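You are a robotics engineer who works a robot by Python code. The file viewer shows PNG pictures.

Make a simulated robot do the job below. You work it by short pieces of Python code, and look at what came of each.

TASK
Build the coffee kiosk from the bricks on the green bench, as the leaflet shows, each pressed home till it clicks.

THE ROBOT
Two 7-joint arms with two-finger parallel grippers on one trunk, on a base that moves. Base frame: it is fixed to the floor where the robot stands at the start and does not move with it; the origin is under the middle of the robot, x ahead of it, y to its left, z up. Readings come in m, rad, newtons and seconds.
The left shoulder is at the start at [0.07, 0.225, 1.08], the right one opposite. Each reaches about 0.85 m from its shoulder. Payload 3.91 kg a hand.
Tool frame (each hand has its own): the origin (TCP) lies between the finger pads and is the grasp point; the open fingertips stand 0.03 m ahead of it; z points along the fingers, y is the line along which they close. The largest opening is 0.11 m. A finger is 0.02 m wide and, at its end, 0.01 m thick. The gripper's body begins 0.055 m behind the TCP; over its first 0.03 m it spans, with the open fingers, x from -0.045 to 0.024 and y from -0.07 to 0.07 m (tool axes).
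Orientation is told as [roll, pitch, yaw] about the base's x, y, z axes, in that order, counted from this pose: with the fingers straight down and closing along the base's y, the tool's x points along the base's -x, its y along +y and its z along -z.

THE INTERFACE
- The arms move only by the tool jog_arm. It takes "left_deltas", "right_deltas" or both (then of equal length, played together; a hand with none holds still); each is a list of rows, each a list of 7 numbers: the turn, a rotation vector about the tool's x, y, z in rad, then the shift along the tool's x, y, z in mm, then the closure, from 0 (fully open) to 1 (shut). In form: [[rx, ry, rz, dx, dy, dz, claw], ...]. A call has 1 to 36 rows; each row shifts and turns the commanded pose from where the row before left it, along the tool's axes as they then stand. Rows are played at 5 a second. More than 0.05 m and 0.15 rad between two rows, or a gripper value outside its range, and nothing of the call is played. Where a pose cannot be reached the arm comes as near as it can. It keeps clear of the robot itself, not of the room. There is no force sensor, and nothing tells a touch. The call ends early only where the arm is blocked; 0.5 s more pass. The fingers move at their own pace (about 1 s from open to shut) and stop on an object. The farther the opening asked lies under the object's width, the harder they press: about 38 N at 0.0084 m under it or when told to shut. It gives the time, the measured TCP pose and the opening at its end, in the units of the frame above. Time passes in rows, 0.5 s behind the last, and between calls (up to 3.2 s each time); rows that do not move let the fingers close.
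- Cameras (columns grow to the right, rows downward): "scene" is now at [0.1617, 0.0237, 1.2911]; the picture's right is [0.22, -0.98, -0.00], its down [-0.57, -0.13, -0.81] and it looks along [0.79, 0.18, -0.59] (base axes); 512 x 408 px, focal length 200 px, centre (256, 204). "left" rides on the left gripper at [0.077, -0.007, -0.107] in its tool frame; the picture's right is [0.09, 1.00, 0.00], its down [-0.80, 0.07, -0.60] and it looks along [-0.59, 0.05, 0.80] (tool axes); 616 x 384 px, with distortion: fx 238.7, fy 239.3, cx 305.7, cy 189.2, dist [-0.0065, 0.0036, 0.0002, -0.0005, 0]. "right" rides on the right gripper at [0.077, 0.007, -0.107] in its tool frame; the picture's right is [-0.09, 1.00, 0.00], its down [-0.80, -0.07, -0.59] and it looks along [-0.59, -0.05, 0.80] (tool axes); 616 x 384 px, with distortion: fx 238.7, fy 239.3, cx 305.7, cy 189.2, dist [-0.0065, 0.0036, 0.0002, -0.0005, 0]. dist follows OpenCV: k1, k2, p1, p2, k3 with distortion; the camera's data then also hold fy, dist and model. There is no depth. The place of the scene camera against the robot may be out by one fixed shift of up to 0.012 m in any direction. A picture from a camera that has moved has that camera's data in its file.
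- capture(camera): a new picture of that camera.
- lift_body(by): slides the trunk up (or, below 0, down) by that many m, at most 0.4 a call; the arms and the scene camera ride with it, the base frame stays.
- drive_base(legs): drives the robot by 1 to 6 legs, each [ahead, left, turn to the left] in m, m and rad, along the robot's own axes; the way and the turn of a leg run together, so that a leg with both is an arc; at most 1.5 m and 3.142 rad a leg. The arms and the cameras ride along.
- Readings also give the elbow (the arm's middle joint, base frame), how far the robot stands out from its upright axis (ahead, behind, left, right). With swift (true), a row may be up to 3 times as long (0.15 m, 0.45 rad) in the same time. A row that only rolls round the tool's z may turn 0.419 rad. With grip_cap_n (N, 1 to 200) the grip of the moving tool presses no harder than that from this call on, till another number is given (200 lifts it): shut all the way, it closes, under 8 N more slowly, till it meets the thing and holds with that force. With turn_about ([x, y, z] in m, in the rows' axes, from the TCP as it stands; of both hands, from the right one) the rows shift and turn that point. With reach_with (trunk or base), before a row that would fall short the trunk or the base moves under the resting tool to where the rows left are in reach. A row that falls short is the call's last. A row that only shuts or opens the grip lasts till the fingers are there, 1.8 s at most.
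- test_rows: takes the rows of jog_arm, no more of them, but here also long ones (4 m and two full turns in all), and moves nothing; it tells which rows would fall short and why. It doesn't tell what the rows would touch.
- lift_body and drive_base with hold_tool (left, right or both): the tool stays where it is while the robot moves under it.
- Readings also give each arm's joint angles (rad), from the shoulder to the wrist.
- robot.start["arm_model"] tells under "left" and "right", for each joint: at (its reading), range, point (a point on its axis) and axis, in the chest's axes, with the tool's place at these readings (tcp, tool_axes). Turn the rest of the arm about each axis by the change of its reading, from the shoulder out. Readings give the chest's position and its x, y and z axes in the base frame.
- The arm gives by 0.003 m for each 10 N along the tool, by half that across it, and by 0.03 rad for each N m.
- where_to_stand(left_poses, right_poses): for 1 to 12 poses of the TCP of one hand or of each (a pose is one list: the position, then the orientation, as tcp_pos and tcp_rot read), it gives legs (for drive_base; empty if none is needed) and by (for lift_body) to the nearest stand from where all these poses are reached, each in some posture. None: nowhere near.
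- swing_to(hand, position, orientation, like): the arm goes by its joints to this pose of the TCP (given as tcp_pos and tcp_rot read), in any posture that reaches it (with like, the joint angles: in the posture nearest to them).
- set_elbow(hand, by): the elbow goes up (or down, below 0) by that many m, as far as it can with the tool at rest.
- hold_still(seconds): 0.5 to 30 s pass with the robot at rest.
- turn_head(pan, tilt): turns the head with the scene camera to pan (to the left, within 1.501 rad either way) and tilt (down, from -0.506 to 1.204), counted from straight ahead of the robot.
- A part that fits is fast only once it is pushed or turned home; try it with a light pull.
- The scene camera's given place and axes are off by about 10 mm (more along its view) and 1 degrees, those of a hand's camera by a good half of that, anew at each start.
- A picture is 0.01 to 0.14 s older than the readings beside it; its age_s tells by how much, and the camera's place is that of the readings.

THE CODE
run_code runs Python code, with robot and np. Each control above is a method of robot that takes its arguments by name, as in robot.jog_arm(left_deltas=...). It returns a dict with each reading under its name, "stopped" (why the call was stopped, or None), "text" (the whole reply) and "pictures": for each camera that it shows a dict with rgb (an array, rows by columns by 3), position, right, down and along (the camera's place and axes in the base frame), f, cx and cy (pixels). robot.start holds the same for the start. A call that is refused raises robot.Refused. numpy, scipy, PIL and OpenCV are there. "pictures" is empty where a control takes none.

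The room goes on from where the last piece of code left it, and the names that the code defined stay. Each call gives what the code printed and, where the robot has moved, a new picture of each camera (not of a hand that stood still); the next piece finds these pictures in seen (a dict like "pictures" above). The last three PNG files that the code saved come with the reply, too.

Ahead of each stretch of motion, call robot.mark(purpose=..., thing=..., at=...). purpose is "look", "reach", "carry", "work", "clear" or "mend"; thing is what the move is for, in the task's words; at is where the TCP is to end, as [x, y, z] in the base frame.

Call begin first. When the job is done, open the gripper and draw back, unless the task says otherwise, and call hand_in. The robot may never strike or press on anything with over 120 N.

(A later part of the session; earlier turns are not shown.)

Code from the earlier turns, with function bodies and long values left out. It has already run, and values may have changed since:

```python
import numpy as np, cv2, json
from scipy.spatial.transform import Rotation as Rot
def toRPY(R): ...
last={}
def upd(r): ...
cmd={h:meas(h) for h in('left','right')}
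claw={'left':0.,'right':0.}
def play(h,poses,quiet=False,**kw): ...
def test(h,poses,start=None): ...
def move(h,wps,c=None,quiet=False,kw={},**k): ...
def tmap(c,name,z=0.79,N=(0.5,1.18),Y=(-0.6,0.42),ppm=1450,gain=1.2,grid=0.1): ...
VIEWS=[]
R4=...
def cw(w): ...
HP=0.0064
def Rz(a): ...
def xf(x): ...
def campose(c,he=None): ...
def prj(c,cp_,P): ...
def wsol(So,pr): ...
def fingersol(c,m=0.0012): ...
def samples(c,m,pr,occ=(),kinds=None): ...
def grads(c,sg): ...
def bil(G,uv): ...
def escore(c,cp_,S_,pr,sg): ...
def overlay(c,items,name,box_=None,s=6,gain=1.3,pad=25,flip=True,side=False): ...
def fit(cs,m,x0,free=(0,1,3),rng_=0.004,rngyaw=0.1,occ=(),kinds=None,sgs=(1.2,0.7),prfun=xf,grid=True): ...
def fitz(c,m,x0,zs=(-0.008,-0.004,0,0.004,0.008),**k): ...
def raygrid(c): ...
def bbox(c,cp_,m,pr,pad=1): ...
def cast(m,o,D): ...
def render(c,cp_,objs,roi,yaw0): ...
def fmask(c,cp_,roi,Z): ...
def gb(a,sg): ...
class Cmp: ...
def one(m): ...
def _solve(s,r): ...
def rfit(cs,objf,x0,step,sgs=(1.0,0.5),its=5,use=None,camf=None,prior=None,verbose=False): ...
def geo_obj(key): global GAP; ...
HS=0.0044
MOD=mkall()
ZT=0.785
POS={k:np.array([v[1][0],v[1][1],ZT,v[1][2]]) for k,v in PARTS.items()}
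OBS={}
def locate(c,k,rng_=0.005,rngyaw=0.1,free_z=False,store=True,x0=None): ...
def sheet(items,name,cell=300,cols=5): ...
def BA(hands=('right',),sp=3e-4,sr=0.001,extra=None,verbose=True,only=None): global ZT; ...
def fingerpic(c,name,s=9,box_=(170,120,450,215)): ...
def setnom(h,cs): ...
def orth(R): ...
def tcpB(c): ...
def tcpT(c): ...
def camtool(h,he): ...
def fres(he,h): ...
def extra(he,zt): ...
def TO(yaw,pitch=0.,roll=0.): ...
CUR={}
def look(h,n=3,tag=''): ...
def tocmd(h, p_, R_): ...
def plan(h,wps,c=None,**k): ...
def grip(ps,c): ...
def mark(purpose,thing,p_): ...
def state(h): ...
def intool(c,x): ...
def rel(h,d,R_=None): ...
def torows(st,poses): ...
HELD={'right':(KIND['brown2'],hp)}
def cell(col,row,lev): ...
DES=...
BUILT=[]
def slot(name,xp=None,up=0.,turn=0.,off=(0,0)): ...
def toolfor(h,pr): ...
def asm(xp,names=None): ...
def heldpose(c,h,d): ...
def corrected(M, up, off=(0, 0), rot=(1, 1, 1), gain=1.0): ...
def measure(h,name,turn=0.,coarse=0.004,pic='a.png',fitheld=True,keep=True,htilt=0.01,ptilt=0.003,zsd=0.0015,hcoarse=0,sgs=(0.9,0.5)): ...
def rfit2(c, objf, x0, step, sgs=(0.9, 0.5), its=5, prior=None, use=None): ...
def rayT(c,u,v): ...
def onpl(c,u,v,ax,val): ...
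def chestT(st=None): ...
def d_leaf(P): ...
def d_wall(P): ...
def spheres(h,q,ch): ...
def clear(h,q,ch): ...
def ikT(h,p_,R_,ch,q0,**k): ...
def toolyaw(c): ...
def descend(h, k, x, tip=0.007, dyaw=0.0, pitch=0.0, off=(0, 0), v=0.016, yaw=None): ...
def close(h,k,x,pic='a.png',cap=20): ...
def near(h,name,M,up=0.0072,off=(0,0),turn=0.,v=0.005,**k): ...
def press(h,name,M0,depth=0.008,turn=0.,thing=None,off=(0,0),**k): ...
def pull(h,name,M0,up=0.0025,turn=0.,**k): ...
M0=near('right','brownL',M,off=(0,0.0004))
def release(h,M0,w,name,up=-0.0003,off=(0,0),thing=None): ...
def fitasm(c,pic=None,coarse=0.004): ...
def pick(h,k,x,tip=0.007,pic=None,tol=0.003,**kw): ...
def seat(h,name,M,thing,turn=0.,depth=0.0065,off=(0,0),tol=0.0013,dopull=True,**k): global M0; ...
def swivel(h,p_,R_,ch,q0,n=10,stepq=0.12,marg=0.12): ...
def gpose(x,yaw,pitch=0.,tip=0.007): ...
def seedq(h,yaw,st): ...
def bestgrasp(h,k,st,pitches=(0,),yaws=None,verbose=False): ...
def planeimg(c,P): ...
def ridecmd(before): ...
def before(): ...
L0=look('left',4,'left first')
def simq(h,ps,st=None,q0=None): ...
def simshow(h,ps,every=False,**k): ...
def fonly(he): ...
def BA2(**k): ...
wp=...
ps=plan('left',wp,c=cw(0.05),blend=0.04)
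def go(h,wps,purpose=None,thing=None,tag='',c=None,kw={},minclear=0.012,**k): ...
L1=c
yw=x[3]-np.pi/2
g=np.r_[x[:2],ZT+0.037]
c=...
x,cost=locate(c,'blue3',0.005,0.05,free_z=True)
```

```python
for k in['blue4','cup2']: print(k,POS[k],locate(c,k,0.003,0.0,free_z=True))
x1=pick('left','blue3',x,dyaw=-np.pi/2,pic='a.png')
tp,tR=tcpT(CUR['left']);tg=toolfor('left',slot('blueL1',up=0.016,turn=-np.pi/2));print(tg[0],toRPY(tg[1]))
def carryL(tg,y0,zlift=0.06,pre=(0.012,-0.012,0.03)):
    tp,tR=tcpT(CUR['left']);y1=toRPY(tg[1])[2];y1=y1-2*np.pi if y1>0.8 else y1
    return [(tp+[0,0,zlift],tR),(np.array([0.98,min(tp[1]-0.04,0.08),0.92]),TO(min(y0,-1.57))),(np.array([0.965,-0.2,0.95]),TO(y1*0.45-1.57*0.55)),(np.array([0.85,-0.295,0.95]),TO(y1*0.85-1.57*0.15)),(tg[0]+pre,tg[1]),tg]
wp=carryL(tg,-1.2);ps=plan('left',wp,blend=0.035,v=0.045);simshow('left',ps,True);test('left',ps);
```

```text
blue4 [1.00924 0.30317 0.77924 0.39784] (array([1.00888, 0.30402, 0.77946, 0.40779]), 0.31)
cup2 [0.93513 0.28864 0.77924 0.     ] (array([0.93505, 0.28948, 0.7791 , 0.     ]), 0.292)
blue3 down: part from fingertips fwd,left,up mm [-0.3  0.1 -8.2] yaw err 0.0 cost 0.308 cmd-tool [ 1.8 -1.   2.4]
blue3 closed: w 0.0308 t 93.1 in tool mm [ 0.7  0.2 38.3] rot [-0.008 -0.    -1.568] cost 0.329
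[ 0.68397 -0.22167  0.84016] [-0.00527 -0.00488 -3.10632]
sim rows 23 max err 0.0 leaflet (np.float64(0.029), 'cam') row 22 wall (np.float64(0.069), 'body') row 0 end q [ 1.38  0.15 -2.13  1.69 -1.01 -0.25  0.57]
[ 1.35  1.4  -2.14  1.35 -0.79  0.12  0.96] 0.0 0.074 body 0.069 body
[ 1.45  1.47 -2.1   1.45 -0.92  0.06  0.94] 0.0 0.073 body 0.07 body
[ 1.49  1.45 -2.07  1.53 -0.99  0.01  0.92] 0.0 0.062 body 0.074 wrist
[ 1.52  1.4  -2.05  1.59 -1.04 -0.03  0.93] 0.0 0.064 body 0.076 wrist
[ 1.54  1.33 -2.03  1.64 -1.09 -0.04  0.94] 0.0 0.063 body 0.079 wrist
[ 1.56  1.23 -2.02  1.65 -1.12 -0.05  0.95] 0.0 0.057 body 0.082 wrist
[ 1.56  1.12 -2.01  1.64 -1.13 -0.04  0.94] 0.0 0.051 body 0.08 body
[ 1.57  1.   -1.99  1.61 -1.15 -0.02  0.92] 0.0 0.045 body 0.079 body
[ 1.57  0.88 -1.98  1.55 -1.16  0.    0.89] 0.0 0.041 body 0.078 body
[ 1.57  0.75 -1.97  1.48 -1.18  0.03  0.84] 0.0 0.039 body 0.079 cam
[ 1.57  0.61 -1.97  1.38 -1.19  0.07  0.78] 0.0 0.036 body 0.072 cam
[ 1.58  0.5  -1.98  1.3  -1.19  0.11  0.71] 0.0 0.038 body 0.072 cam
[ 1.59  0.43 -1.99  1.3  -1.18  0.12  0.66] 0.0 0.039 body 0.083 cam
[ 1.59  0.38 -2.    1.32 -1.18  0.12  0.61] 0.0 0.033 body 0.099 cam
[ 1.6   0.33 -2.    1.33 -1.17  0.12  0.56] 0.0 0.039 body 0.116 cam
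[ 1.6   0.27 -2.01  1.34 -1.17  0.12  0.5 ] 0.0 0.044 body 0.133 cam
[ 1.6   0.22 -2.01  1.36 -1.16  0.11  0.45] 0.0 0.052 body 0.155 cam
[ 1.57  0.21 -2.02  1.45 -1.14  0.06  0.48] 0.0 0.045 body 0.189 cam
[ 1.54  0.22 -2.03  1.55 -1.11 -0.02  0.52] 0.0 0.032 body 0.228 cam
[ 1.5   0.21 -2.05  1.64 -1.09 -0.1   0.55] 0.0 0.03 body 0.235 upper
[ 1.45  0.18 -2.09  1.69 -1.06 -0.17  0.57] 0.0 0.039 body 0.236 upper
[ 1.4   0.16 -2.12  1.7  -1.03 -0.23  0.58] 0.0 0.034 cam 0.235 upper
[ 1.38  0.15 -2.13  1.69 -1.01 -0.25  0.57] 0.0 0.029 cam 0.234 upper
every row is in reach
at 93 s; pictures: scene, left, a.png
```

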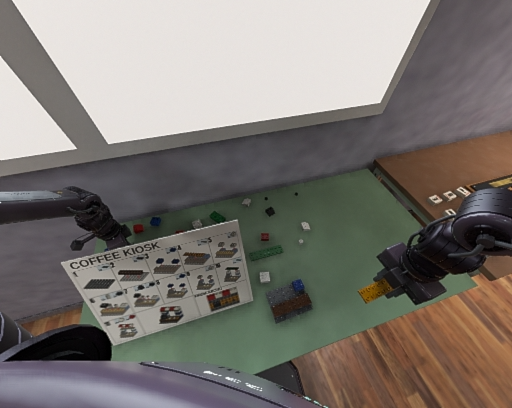

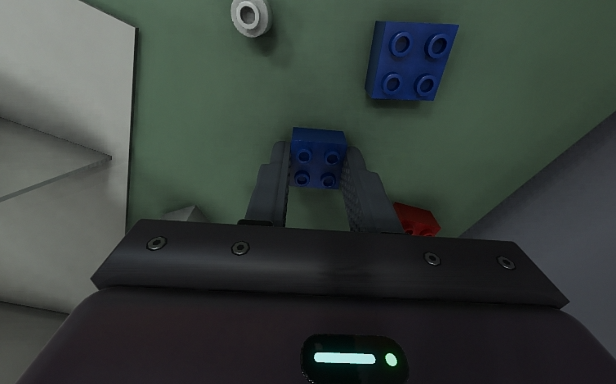

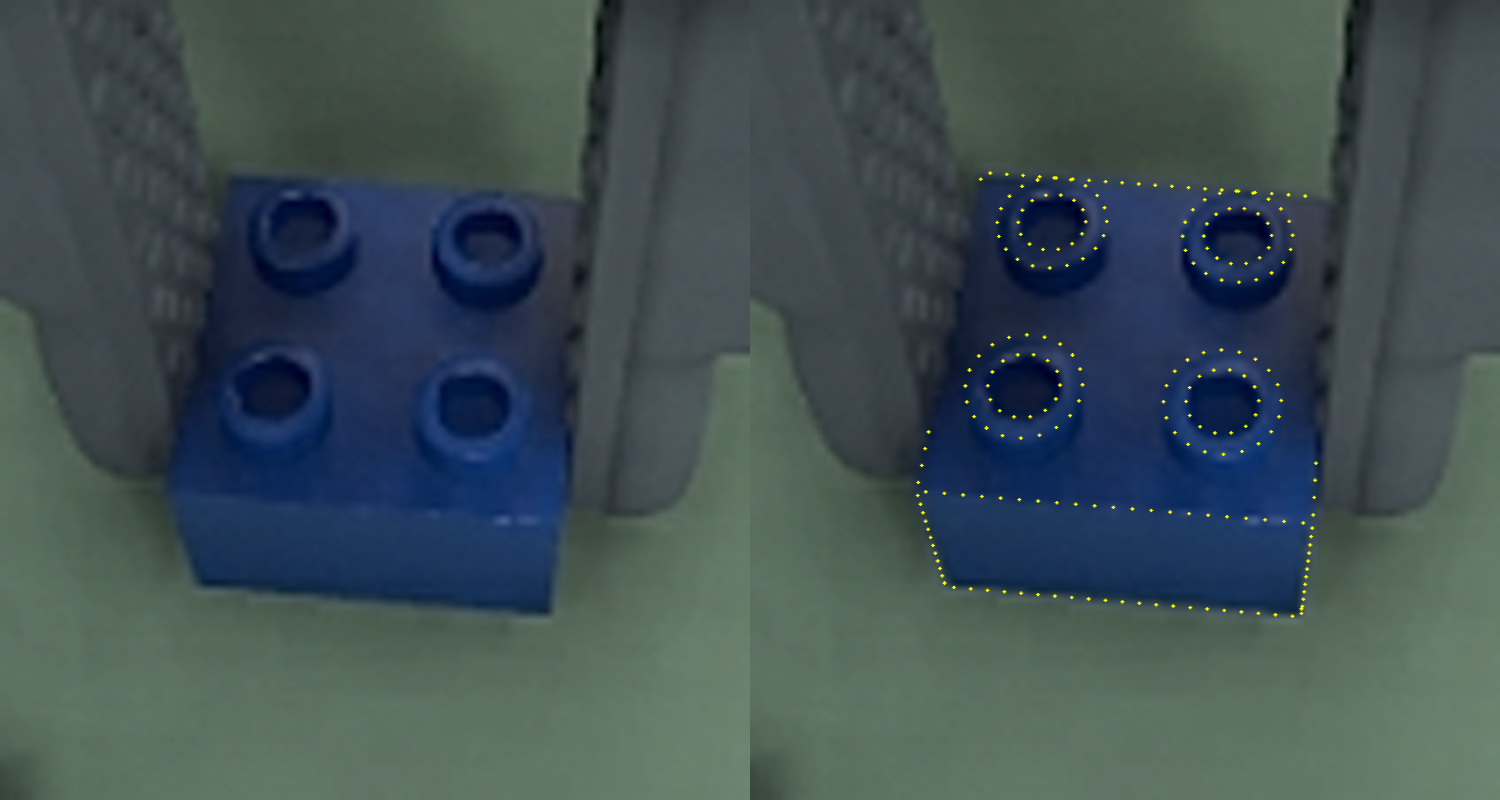

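```python
def carryL(tg,y0,zlift=0.06,pre=(0.012,-0.02,0.03)):
    tp,tR=tcpT(CUR['left']);y1=toRPY(tg[1])[2];y1=y1-2*np.pi if y1>0.8 else y1
    return [(tp+[0,0,zlift],tR),(np.array([0.985,min(tp[1]-0.05,0.08),0.915]),TO(min(y0,-1.57))),(np.array([0.978,-0.21,0.94]),TO(y1*0.45-1.57*0.55)),(np.array([0.845,-0.305,0.94]),TO(y1*0.85-1.57*0.15)),(tg[0]+pre,tg[1]),tg]
c=go('left',carryL(tg,-1.2),'carry','blue 2x2 brick','hover blueL1',blend=0.035,v=0.042,kw=dict(grip_cap_n=200))
M=measure('left','blueL1',turn=-np.pi/2,coarse=0.006)
```

```text
sim rows 24 max err 0.0 leaflet (np.float64(0.029), 'cam') row 23 wall (np.float64(0.062), 'cam') row 11 end q [ 1.38  0.16 -2.13  1.69 -1.01 -0.25  0.57]
hover blueL1 rows 24 t 98.9 q [ 1.35  0.19 -2.1   1.71 -1.04 -0.29  0.56] clear 0.028 cam 0.231 upper
  tool(T) [ 0.68476 -0.22263  0.843  ] [-0.0141 -0.0031 -3.1011] cam-read mm [-0.6 -2.3 -0.4] cmd-tool mm [ 1.4 -0.2 -0.9] mrad [-2. -2. -2.] w 0.0303
blueL1 err mm [ 0.46 -0.94 17.91] mrad [ 9. -1. 12.] cost 0.375 | plate [ 0.6542 -0.2702  0.7805  0.0251 -0.0002  0.0006] | held [ 0.8  0.2 38.2] d [ 0.1  0.1 -0.1  1.  -0.1 -0.9]
at 99 s; pictures: scene, left, a.png
```

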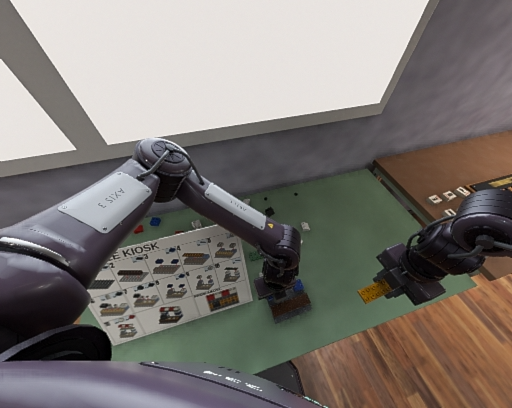

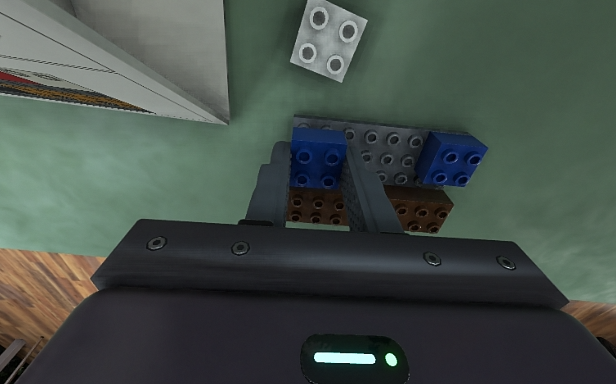

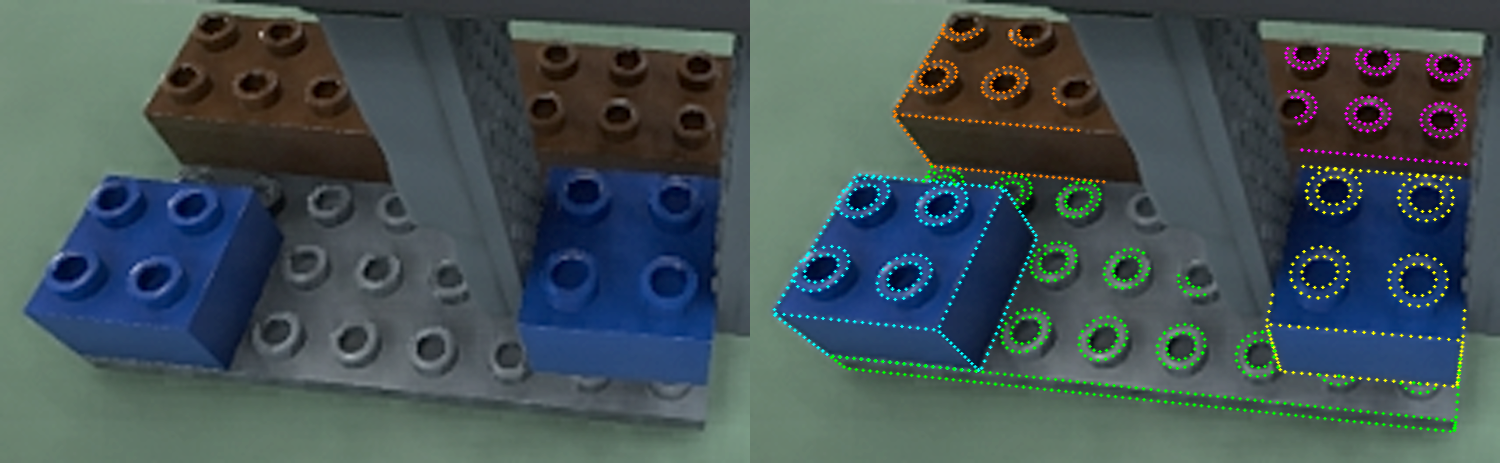

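```python
M['er'][0]=0.02
M=seat('left','blueL1',M,'blue 2x2 brick',turn=-np.pi/2)
```

```text
blueL1 err mm [-0.97  0.08  6.41] mrad [-8. -5. -7.] cost 0.358 | plate [ 0.6546 -0.2701  0.7797  0.0276  0.0002  0.0007] | held [ 0.7  0.2 38.3] d [-0.1  0.   0.1  0.2 -0.1 -1.4]
blueL1 err mm [-0.27 -0.06 -0.52] mrad [ 0. -2.  6.] cost 0.372 | plate [ 0.6557 -0.2706  0.781   0.024  -0.0003  0.0012] | held [ 0.9  0.2 38.1] d [ 0.2 -0.  -0.2 -0.   0.1 -1.1]
  pressing with about 20 N
blueL1 err mm [-0.34 -0.08 -0.61] mrad [-1. -1.  6.] cost 0.373 | plate [ 0.6552 -0.2709  0.7822  0.0238 -0.0001  0.0013] | held [ 0.9  0.2 38.1] d [ 0.  -0.  -0.1 -0.1  0.2 -1.1]
  hand rose mm 1.8 1.1
at 102 s; pictures: scene, left, a.png, b.png
```

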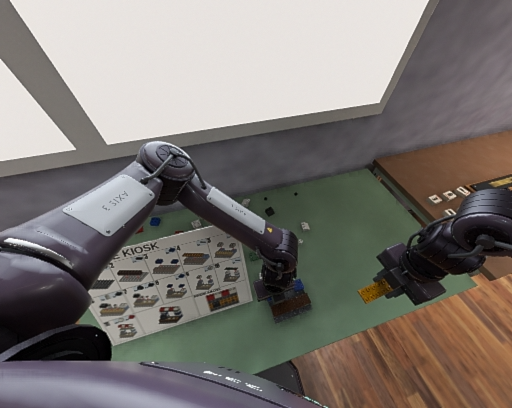

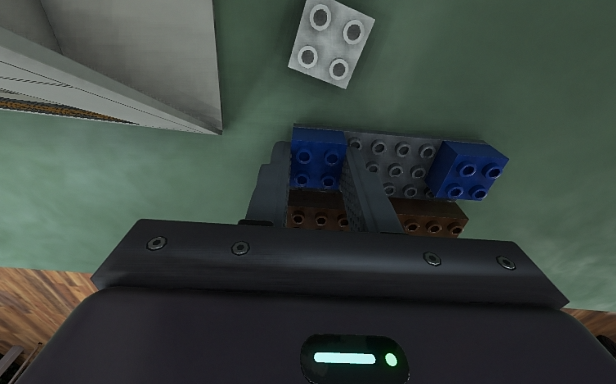

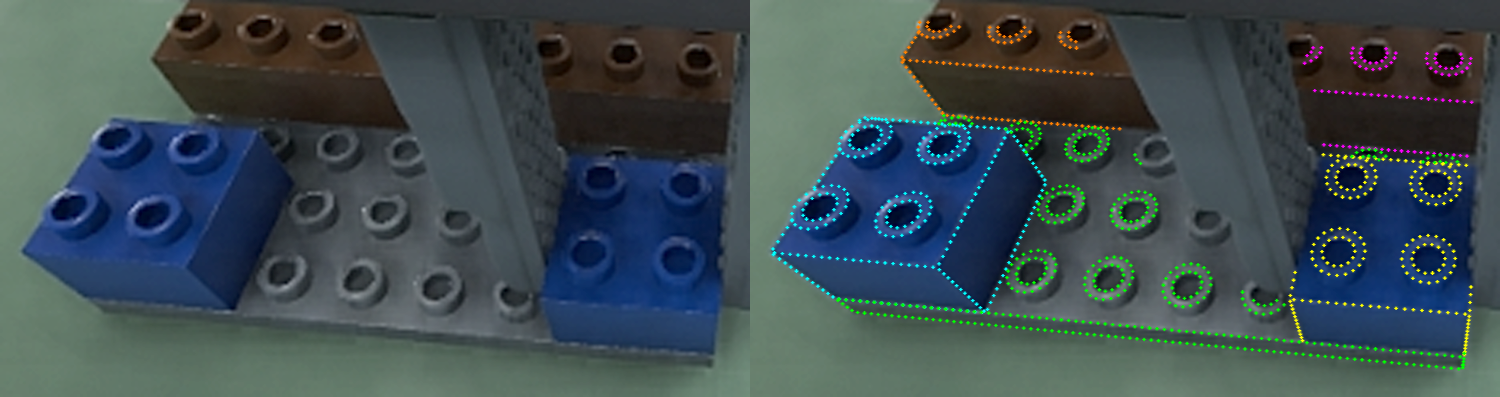

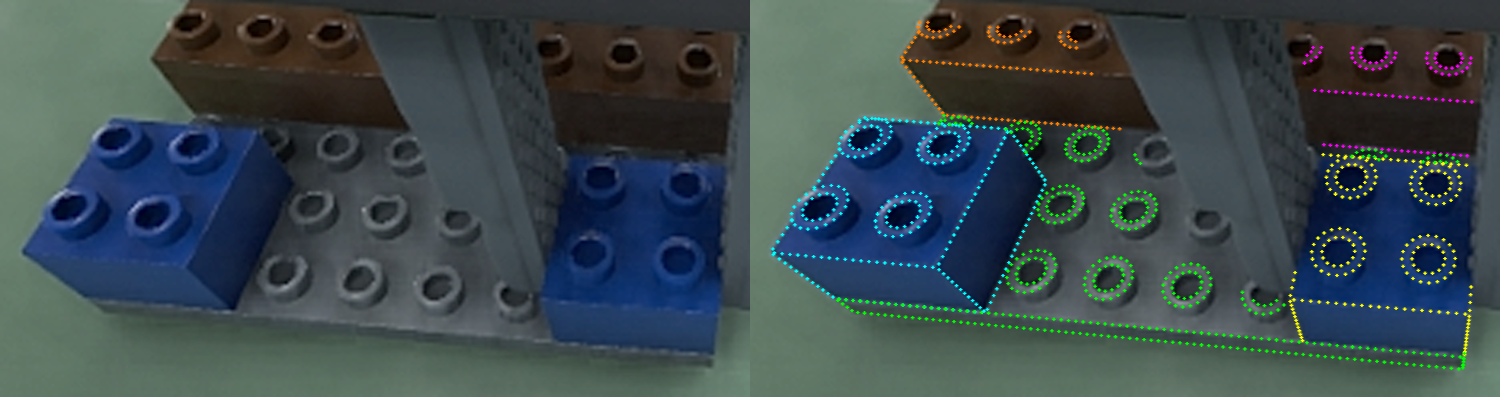

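```python
def square(h):
    # a gripped part stands parallel to the pads: keep only its pitch in the tool
    k,(hp,hR)=HELD[h];zl=hR[:,2].copy();zl[1]=0;zl/=np.linalg.norm(zl);yv=np.array([0,1.,0]);xv=np.cross(yv,zl)
    B=np.stack([xv,yv,zl],1);k4=np.round(np.arctan2(*(B.T@hR)[[1,0],0])/(np.pi/2));HELD[h]=(k,(hp,B@Rz(k4*np.pi/2)))
_close=close
def close(h,k,x,pic='a.png',cap=20):
    x1=_close(h,k,x,pic,cap);square(h);return x1
def both(pl,pr,dl=0,dr=0,kw={},minclear=0.012,mindist=0.03,tags=('',''),dry=False):
    hold=lambda h:(*cmd[h],claw[h]);pl=[hold('left')]*dl+list(pl);pr=[hold('right')]*dr+list(pr);n=max(len(pl),len(pr))
    pl+= [pl[-1]]*(n-len(pl));pr+=[pr[-1]]*(n-len(pr));ol=simshow('left',pl);orr=simshow('right',pr);ch=chestT();dm=[]
    for a,b in zip(ol,orr):
        A,ra,_=spheres('left',a[0],ch);B,rb,_=spheres('right',b[0],ch);dm.append((np.linalg.norm(A[:,None]-B[None],axis=2)-ra[:,None]-rb[None]).min())
    print('arm to arm',round(min(dm),3),'row',int(np.argmin(dm)),'of',n)
    rl,rr=torows(cmd['left'],pl),torows(cmd['right'],pr);t=robot.test_rows(left_deltas=rl[:36],right_deltas=rr[:36])['text']
    if dry: print(t);return
    if 'every row' not in t: print(t);raise RuntimeError('NOT MOVED: reach')
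    if min(dm)<mindist or min(min(a[2][0],a[2][2]) for a in ol+orr)<minclear: raise RuntimeError('NOT MOVED: clearance')
    for i in range(0,n,36):
        r=upd(robot.jog_arm(left_deltas=rl[i:i+36],right_deltas=rr[i:i+36],**kw))
        if r['stopped']: print(r['text']);raise RuntimeError('stopped')
    for h,ps,tg_ in(('left',pl,tags[0]),('right',pr,tags[1])):
        cmd[h]=ps[-1][:2];claw[h]=ps[-1][2];look(h,tag=tg_);print(h,tg_,'t',last['time'],'q',np.round(last[h+'_joint angles'],2),*clear(h,last[h+'_joint angles'],chestT()));state(h)
def fetchL(g,Rg,first=(0.012,-0.02,0.06)):
    tp,tR=tcpT(CUR['left']);y1=toRPY(tR)[2];y1=y1-2*np.pi if y1>0.8 else y1;y0=toRPY(Rg)[2];y0=y0-2*np.pi if y0>0.8 else y0;ym=min(y0,-1.57)
    wp=[(tp+[0,0,0.035],tR),(tp+first,tR),(np.array([0.845,-0.305,0.94]),TO(y1*0.85+ym*0.15)),(np.array([0.978,-0.21,0.94]),TO(y1*0.45+ym*0.55))]
    if g[1]>0.15: wp.append((np.array([0.985,0.08,0.915]),TO(ym)))
    return wp+[(g+[0,-0.015,0.075],Rg),(g+[0,0,0.04],Rg)]
release('left',M0,0.05,'blueL1',thing='blue 2x2 brick')
x=POS['white2'];g,Rg=gpose(x,x[3]-np.pi/2)
pl=plan('left',fetchL(g,Rg),blend=0.03,v=0.042)
square('right');tg=toolfor('right',slot('orange',up=0.018,turn=0));print(tg[0],toRPY(tg[1]))
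pr=plan('right',[(tg[0]+[-0.005,-0.02,0.035],tg[1]),tg],blend=0.025,v=0.035)
both(pl,pr,dr=8,dry=True)
```

```text
released blueL1 w 0.0504 t 103.9
[ 0.63976 -0.27085  0.85618] [ 0.      -0.00253  1.5948 ]
sim rows 21 max err 0.0 leaflet (np.float64(0.028), 'cam') row 0 wall (np.float64(0.027), 'wrist') row 19 end q [ 1.32  0.84 -1.9   1.14 -1.03  0.05  1.16]
sim rows 21 max err 0.0002 leaflet (np.float64(0.079), 'body') row 16 wall (np.float64(0.406), 'wrist') row 16 end q [ 1.42  0.27 -2.15  1.83 -0.99 -0.29  0.89]
arm to arm 0.108 row 2 of 21
every row is in reach
at 104 s; pictures: scene, left
```

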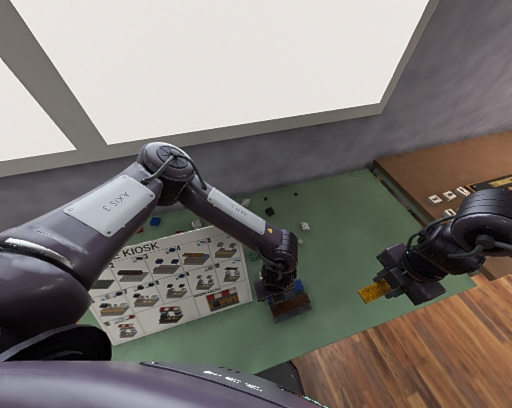

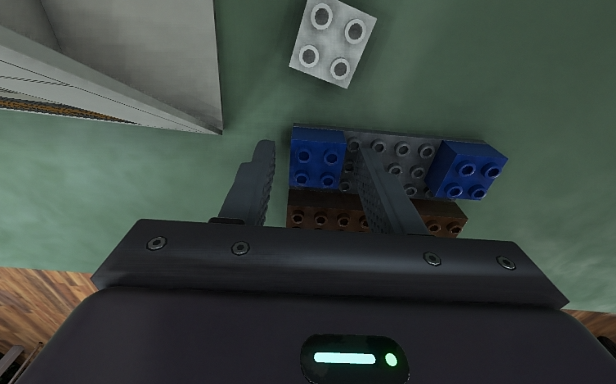

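```python
mark('carry','orange 2x8 plate',tg[0])
both(pl,pr,dr=8,tags=('pre white2','hover orange'))
M=measure('right','orange',coarse=0.006,htilt=0.03)
xw,cost=locate(CUR['left'],'white2',0.005,0.05,free_z=True);print(xw,cost);overlay(CUR['left'],[(MOD['b22'],xf(xw))],'b.png',side=True);
```

```text
sim rows 21 max err 0.0 leaflet (np.float64(0.028), 'cam') row 0 wall (np.float64(0.027), 'wrist') row 19 end q [ 1.32  0.84 -1.9   1.14 -1.03  0.05  1.16]
sim rows 21 max err 0.0002 leaflet (np.float64(0.079), 'body') row 16 wall (np.float64(0.406), 'wrist') row 16 end q [ 1.42  0.27 -2.15  1.83 -0.99 -0.29  0.89]
arm to arm 0.108 row 2 of 21
left pre white2 t 109.3 q [ 1.3   0.87 -1.87  1.18 -1.03  0.02  1.16] 0.114 body 0.029 wrist
  tool(T) [ 1.03686 -0.01746  0.85519] [-0.0049 -0.0061 -1.3402] cam-read mm [-0.   0.3 -1.1] cmd-tool mm [ 1.  -3.   0.9] mrad [ 7. -0. -1.] w 0.0504
right hover orange t 109.3 q [ 1.32  0.33 -2.05  1.84 -1.08 -0.37  0.85] 0.078 body 0.407 wrist
  tool(T) [ 0.63888 -0.27063  0.854  ] [-0.0016 -0.0011  1.5991] cam-read mm [-0.5  1.5 -2.1] cmd-tool mm [ 4.4 -3.1  1.6] mrad [ 3. -6. -4.] w 0.0306
orange err mm [ 0.58 -0.76 17.99] mrad [ 3. -2. -1.] cost 0.413 | plate [ 0.6543 -0.2699  0.7793  0.0262 -0.0004 -0.0001] | held [ 0.4  0.1 31.1] d [ 0.2  0.  -0.5  3.1  0.3 -3.6]
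[ 1.03409 -0.01893  0.77814  0.22755] 0.294
at 109 s; pictures: scene, right, left, a.png, b.png
```

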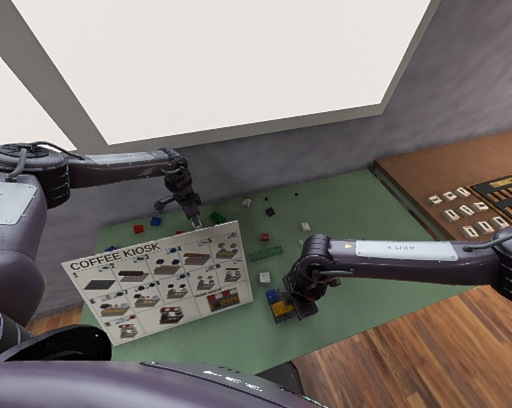

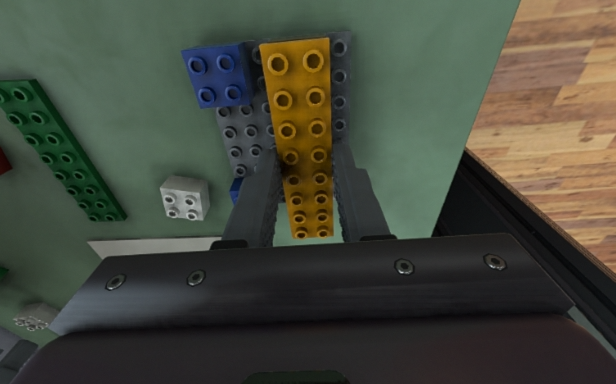

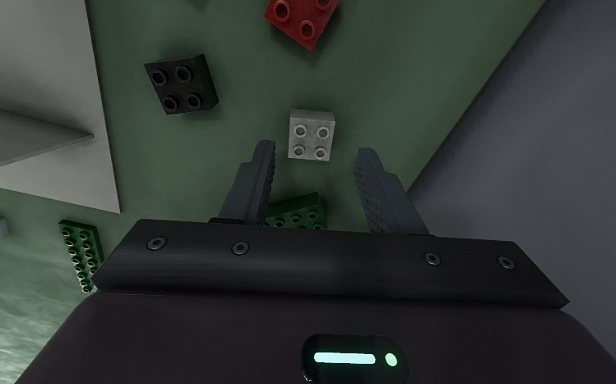

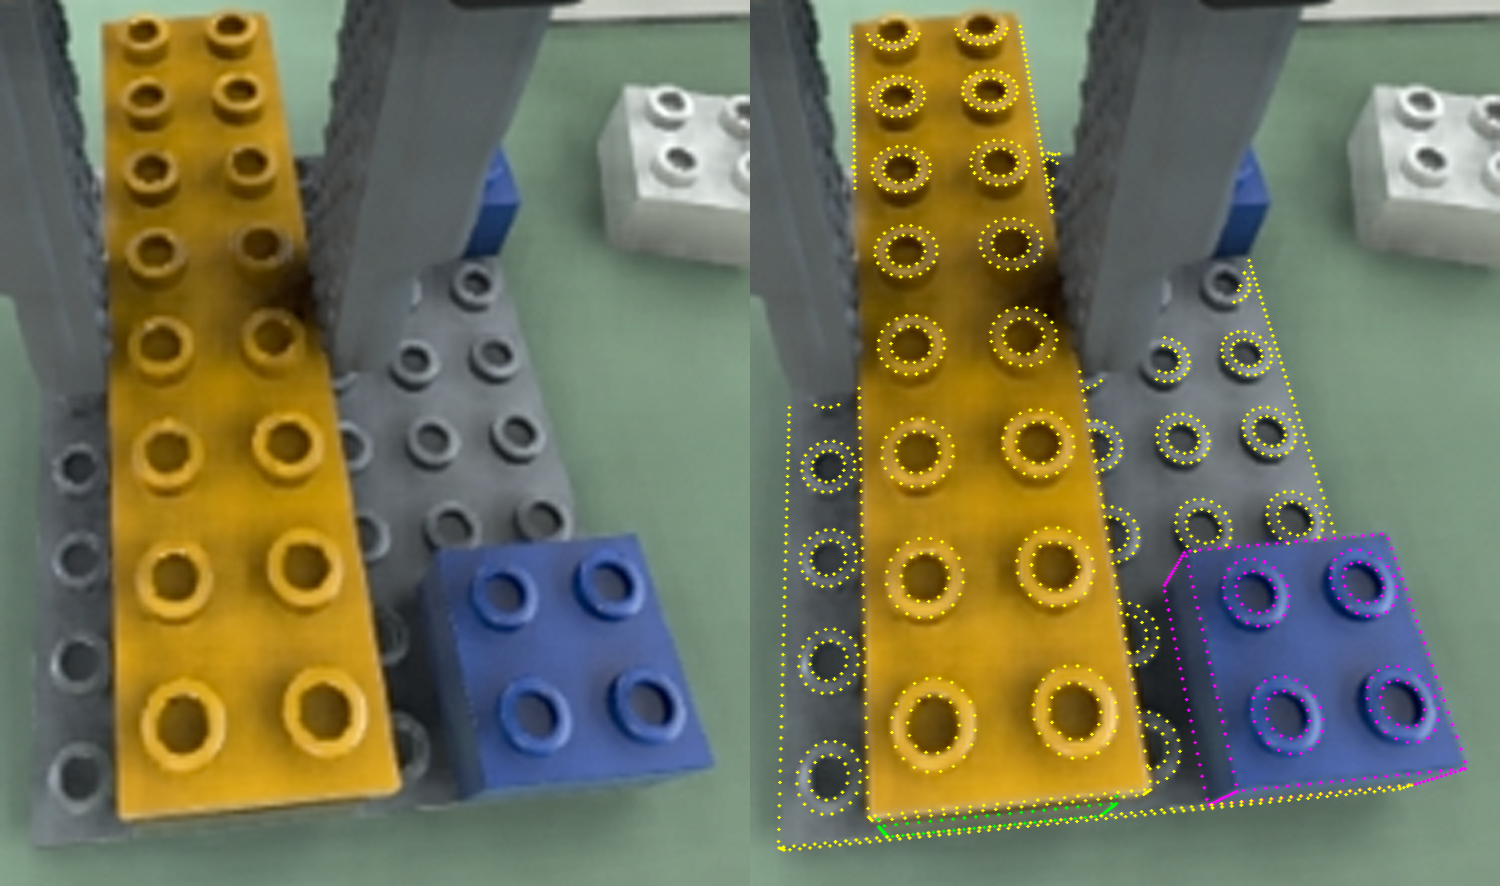

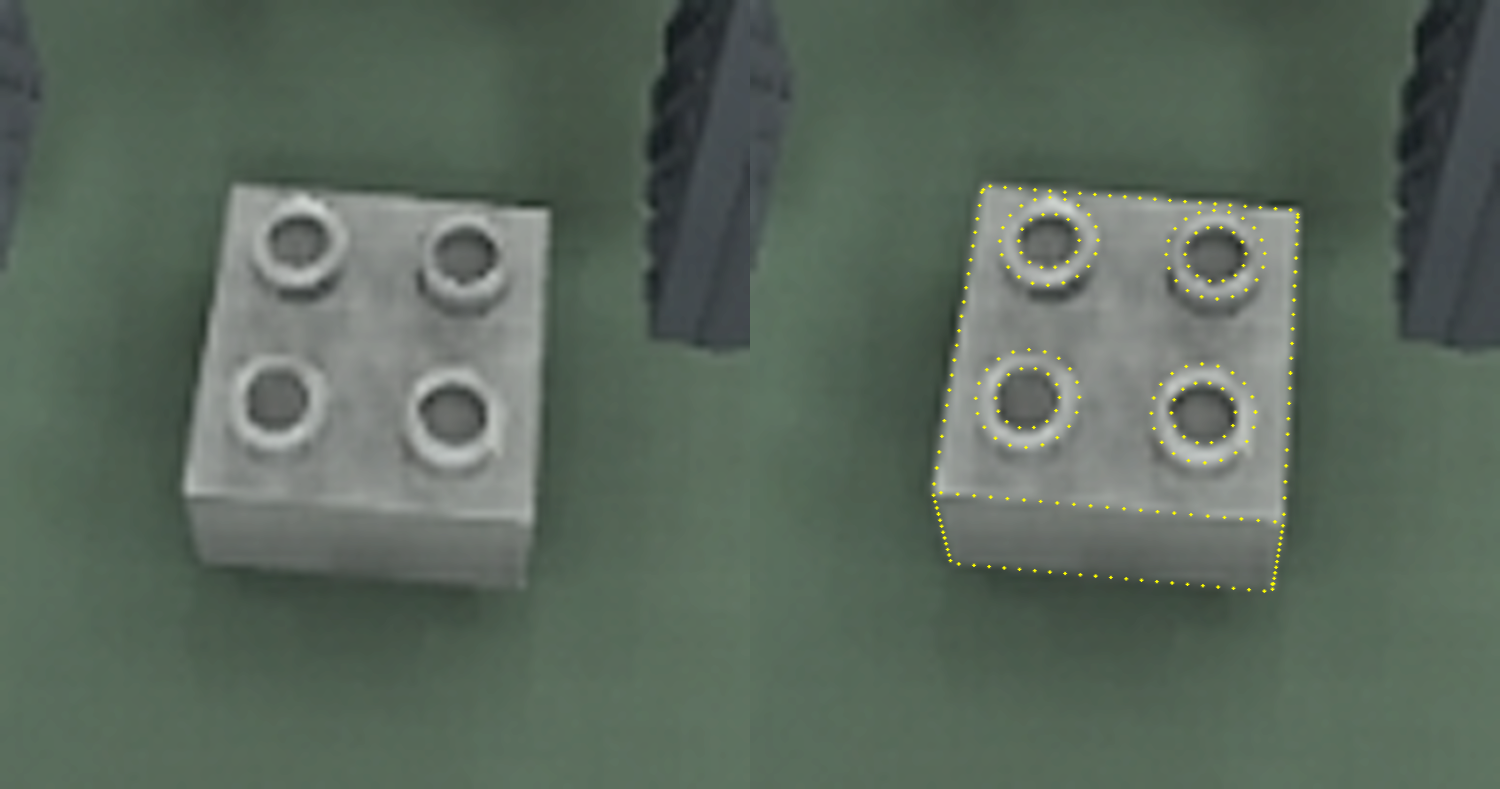

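```python
M0=near('right','orange',M,htilt=0.03,pic=None)
if np.linalg.norm(M0['e'][:2])<0.0013 and abs(M0['er'][2])<0.01:
    M=press('right','orange',M0,depth=0.009,thing='orange 2x8 plate',htilt=0.03)
```

```text
orange err mm [-0.62  0.18  7.88] mrad [ 4. -3. -1.] cost 0.408 | plate [ 0.6542 -0.2691  0.7793  0.0262 -0.0002 -0.0003] | held [ 0.4  0.1 31.1] d [-0.  -0.  -0.   0.   0.2  0.3]
orange err mm [0.1  0.03 3.08] mrad [-3. -4. -0.] cost 0.404 | plate [ 0.6545 -0.2702  0.7794  0.0261  0.0001 -0.0009] | held [ 0.5  0.1 30.9] d [ 0.1  0.  -0.2  0.1  0.1  1.7]
  pressing with about 40 N
at 112 s; pictures: scene, right, a.png
```

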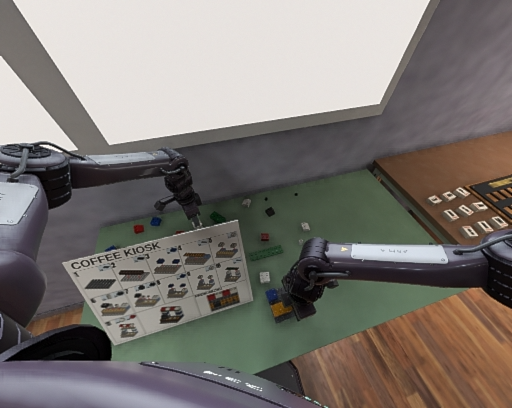

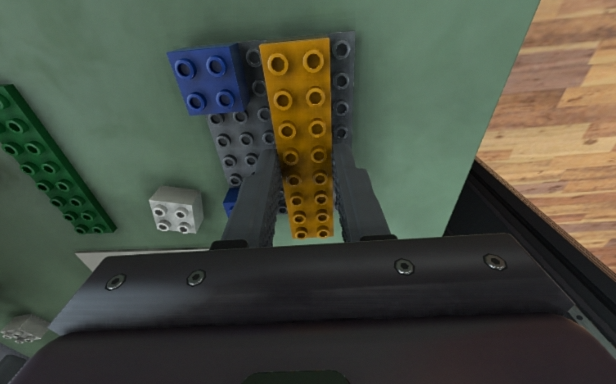

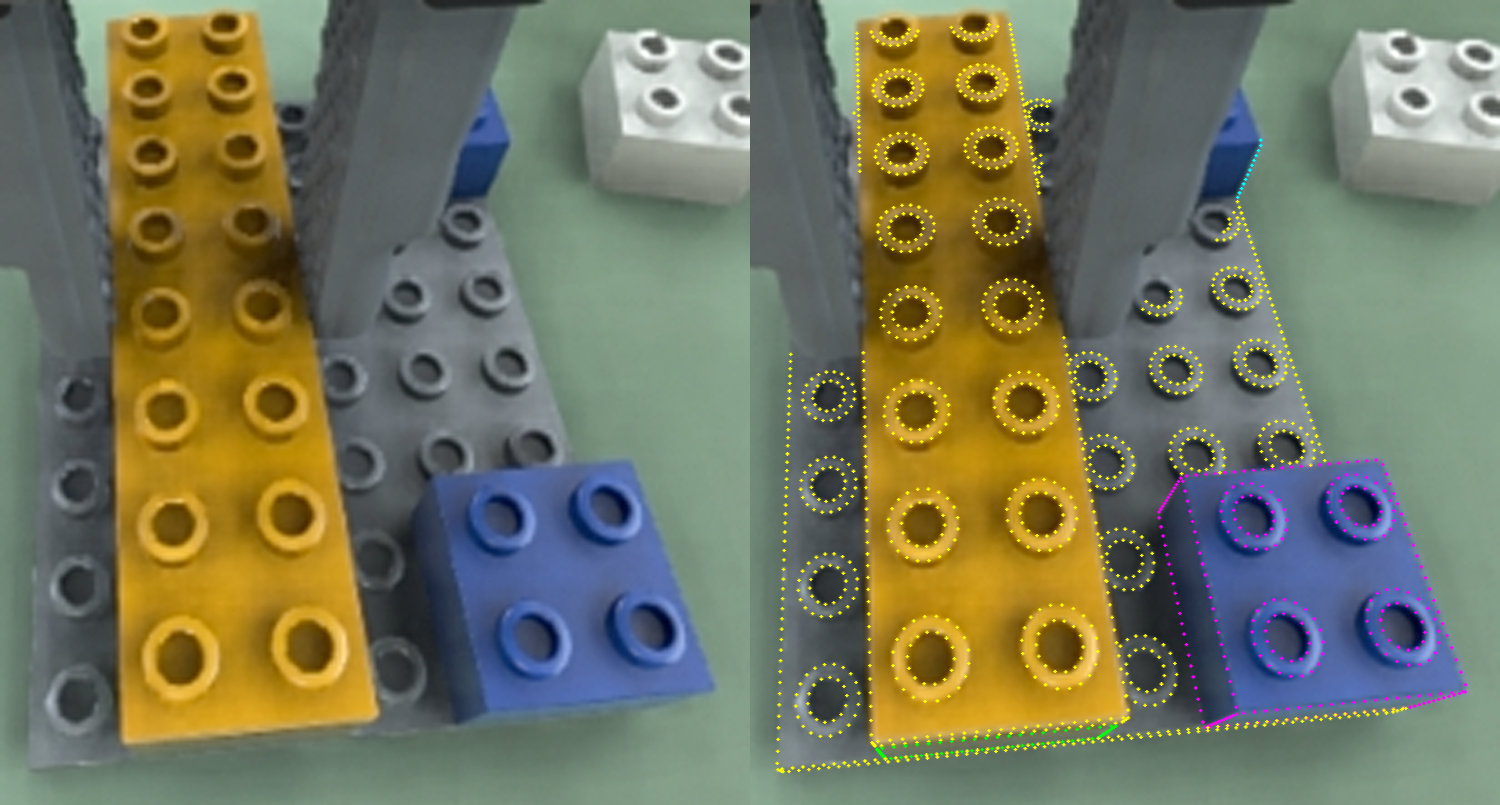

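```python
M=press('right','orange',M0,depth=0.0135,htilt=0.03);state('right')
```

```text
orange err mm [0.04 0.02 2.8 ] mrad [-3. -3.  1.] cost 0.386 | plate [ 0.653  -0.27    0.78    0.0248  0.0006 -0.0014] | held [ 0.7  0.1 28.6] d [ 0.2  0.  -2.3  0.7 -0.5 -0.4]
  pressing with about 54 N
  tool(T) [ 0.63702 -0.26966  0.83702] [-0.0046  0.0015  1.6003] cam-read mm [-2.1  1.3  0.3] cmd-tool mm [  6.4  -3.4 -13.6] mrad [ 3. -1. -3.] w 0.0309
at 113 s; pictures: scene, a.png
```

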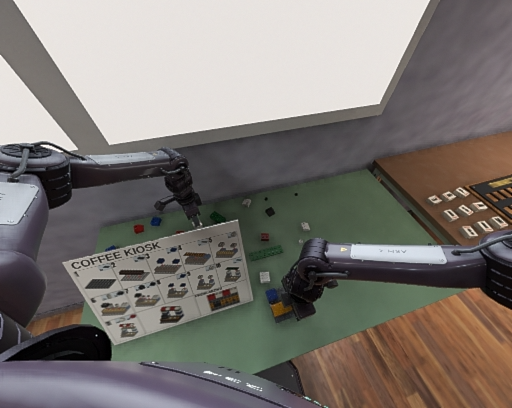

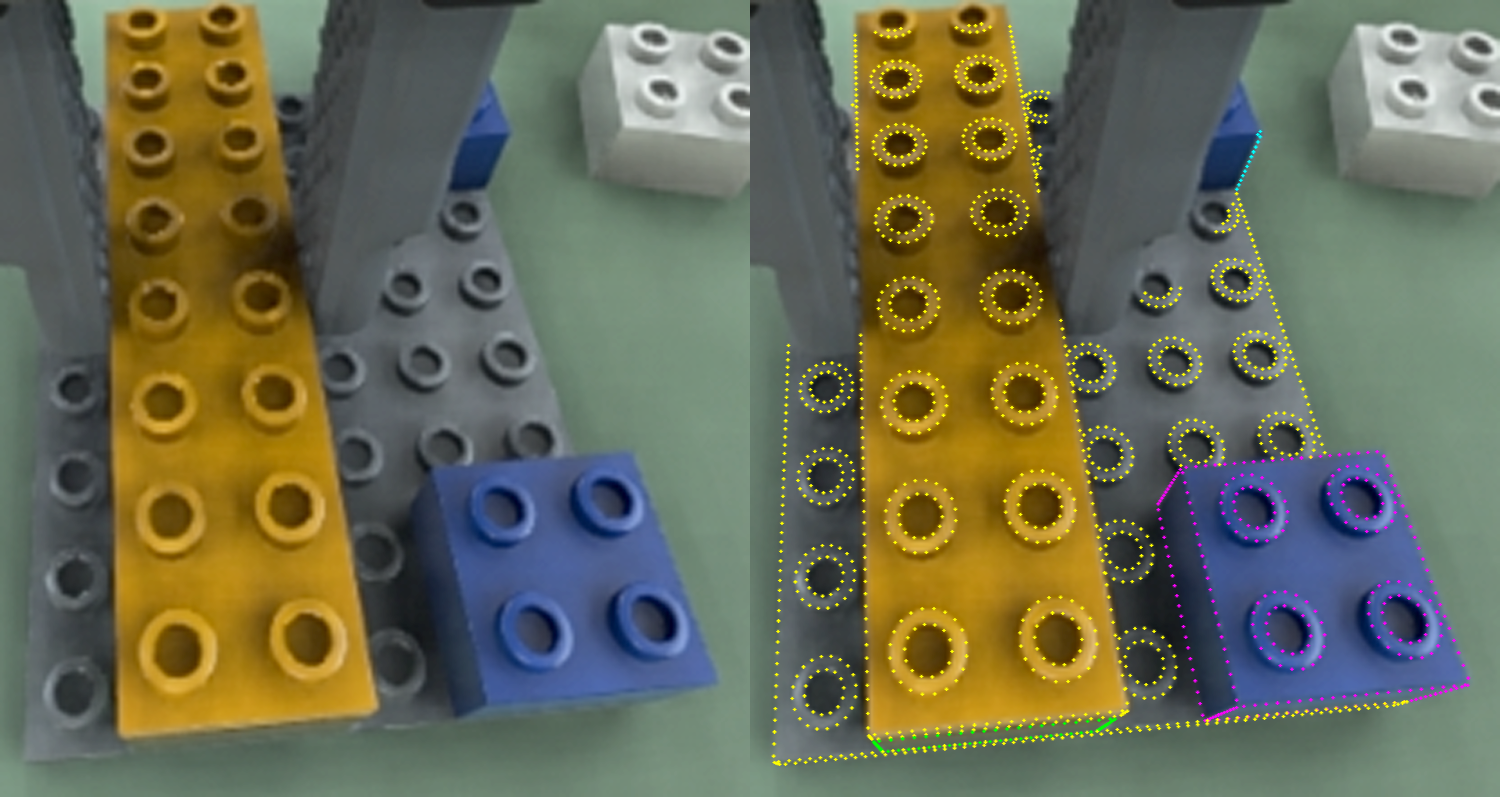

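```python
def assume(h,name,up,turn=0.):
    tp,tR=tcpT(CUR[h]);p_,R_=slot(name,up=up,turn=turn);HELD[h]=(DES[name][0],(tR.T@(p_-tp),tR.T@R_))
def measure_free(h,name,up,turn=0.,pic='a.png',coarse=0.003):
    c=CUR[h];BUILT_=list(BUILT);xp=np.r_[POS['base'],0,0];m=MOD[DES[name][0]];rd=m['kind'] in('cup','lid')
    others=[n for n in BUILT if n!=name]
    def objs(x,c=None):
        p_,R_=slot(name,x[:6],up=x[8],turn=turn,off=x[6:8]);return asm(x[:6],others)+[(m,(p_,Rot.from_rotvec([x[10],x[11],x[9]]).as_matrix()@R_),8)]
    x0=np.r_[xp,0,0,up,0,0,0]
    if coarse:
        ob=objs(x0);cp_=campose(c);Ss=[]
        for i,(mm,pr,g) in enumerate(ob):
            S_=samples(c,mm,pr,[s_ for j,(m2,p2,_) in enumerate(ob) if j!=i for s_ in wsol(m2['So'][:1],p2)]);Ss.append((S_[0]@pr[1].T+pr[0],S_[1]@pr[1].T))
        S_=(np.concatenate([a for a,b in Ss]),np.concatenate([b for a,b in Ss]));g=np.arange(-coarse,coarse+1e-9,0.001)
        _,a,b=max([(escore(c,cp_,S_,(np.array([a,b,0]),np.eye(3)),1.0).mean(),a,b) for a in g for b in g]);x0[0]+=a;x0[1]+=b
    x,cost,_=rfit2(c,objs,x0,[3e-4,3e-4,8e-4,0.008,0.012,0.012,3e-4,3e-4,6e-4,0 if rd else 0.015,0.02,0.02],sgs=(1.2,0.5),prior=(x0,np.array([0.01,0.01,0.002,0.1,0.003,0.003,0.001,0.001,0.01,0.02,0.02,0.02])/5))
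    print(name,'free: off mm',(x[6:9]*1000).round(2),'yaw,tilts mrad',(x[9:]*1000).round(0),'cost',cost,'plate',x[:6].round(4))
    if pic:
        ob=objs(x);overlay(c,[(mm,pr,[s_ for j,(m2,p2,_) in enumerate(ob) if j!=i for s_ in wsol(m2['So'][:1],p2)]) for i,(mm,pr,g) in enumerate(ob)][::-1],pic,side=True,pad=8)
    POS['base']=x[:4].copy();return x
mark('work','orange 2x8 plate',slot('orange')[0]+[0,0,0.0408])
a=rel('right',[0,0,0.0145]);r=move('right',[a],v=0.008,quiet=True)
r=play('right',[(*a,cw(0.038))],quiet=True);print(last['right_gripper_width'])
r=move('right',[rel('right',[0,0,0.0175])],v=0.009,quiet=True);HELD.pop('right')
r=play('right',[(*cmd['right'],cw(0.006))],quiet=True);c=look('right',tag='over orange');state('right')
xo=measure_free('right','orange',0.0028);tp,tR=tcpT(c);print('tips from stud tops centre',(xf(xo[:6])[1].T@(tp+tR[:,2]*0.0303-slot('orange',xo[:6],up=xo[8]+HP+HS)[0])*1000).round(1))
```

```text
0.0379
  tool(T) [ 0.63788 -0.27261  0.85472] [ 0.0025 -0.0017  1.599 ] cam-read mm [-0.4 -2.3 -1.1] cmd-tool mm [ 5.5 -0.4  0.7] mrad [ 0. -8. -1.] w 0.0053
orange free: off mm [0.1  0.05 2.89] yaw,tilts mrad [ 1. -4.  3.] cost 0.379 plate [ 0.6533 -0.2727  0.7793  0.0236 -0.0003 -0.0005]
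tips from stud tops centre [0.6 0.5 5.9]
at 117 s; pictures: scene, right, a.png
```

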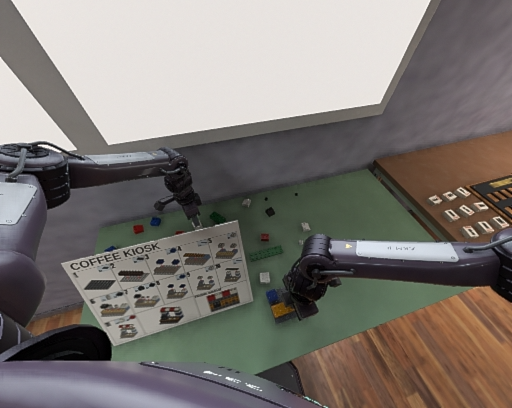

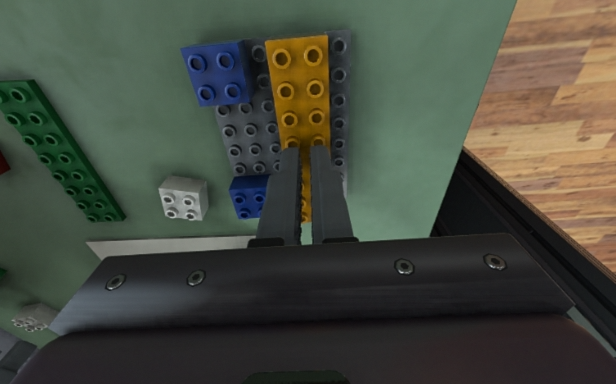

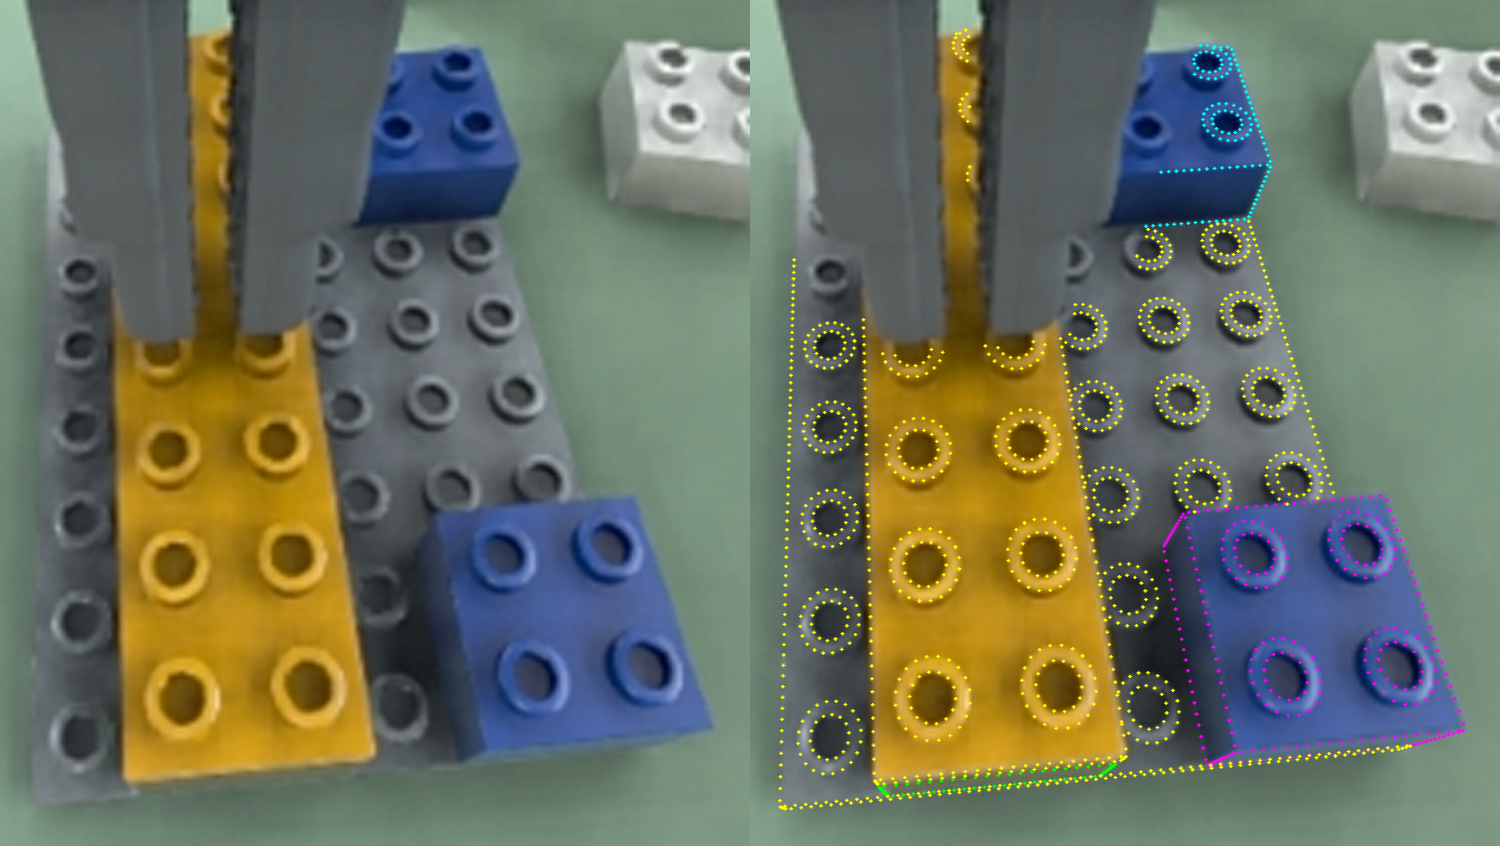

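```python
c_top=cmd['right'];r=move('right',[rel('right',[-0.0006,-0.0005,-0.0239])],v=0.0045,quiet=True);c=look('right',tag='top press');state('right')
xo=measure_free('right','orange',0.0015)
```

```text
tool(T) [ 0.63762 -0.27132  0.84499] [0.002  0.0012 1.5999] cam-read mm [-1.2 -0.8  0.1] cmd-tool mm [  5.2  -2.2 -13.5] mrad [ 3. -8. -2.] w 0.0053
orange free: off mm [0.14 0.01 0.23] yaw,tilts mrad [-0.  2.  1.] cost 0.362 plate [ 0.6524 -0.2714  0.7794  0.0244 -0.     -0.0012]
at 118 s; pictures: scene, right, a.png
```

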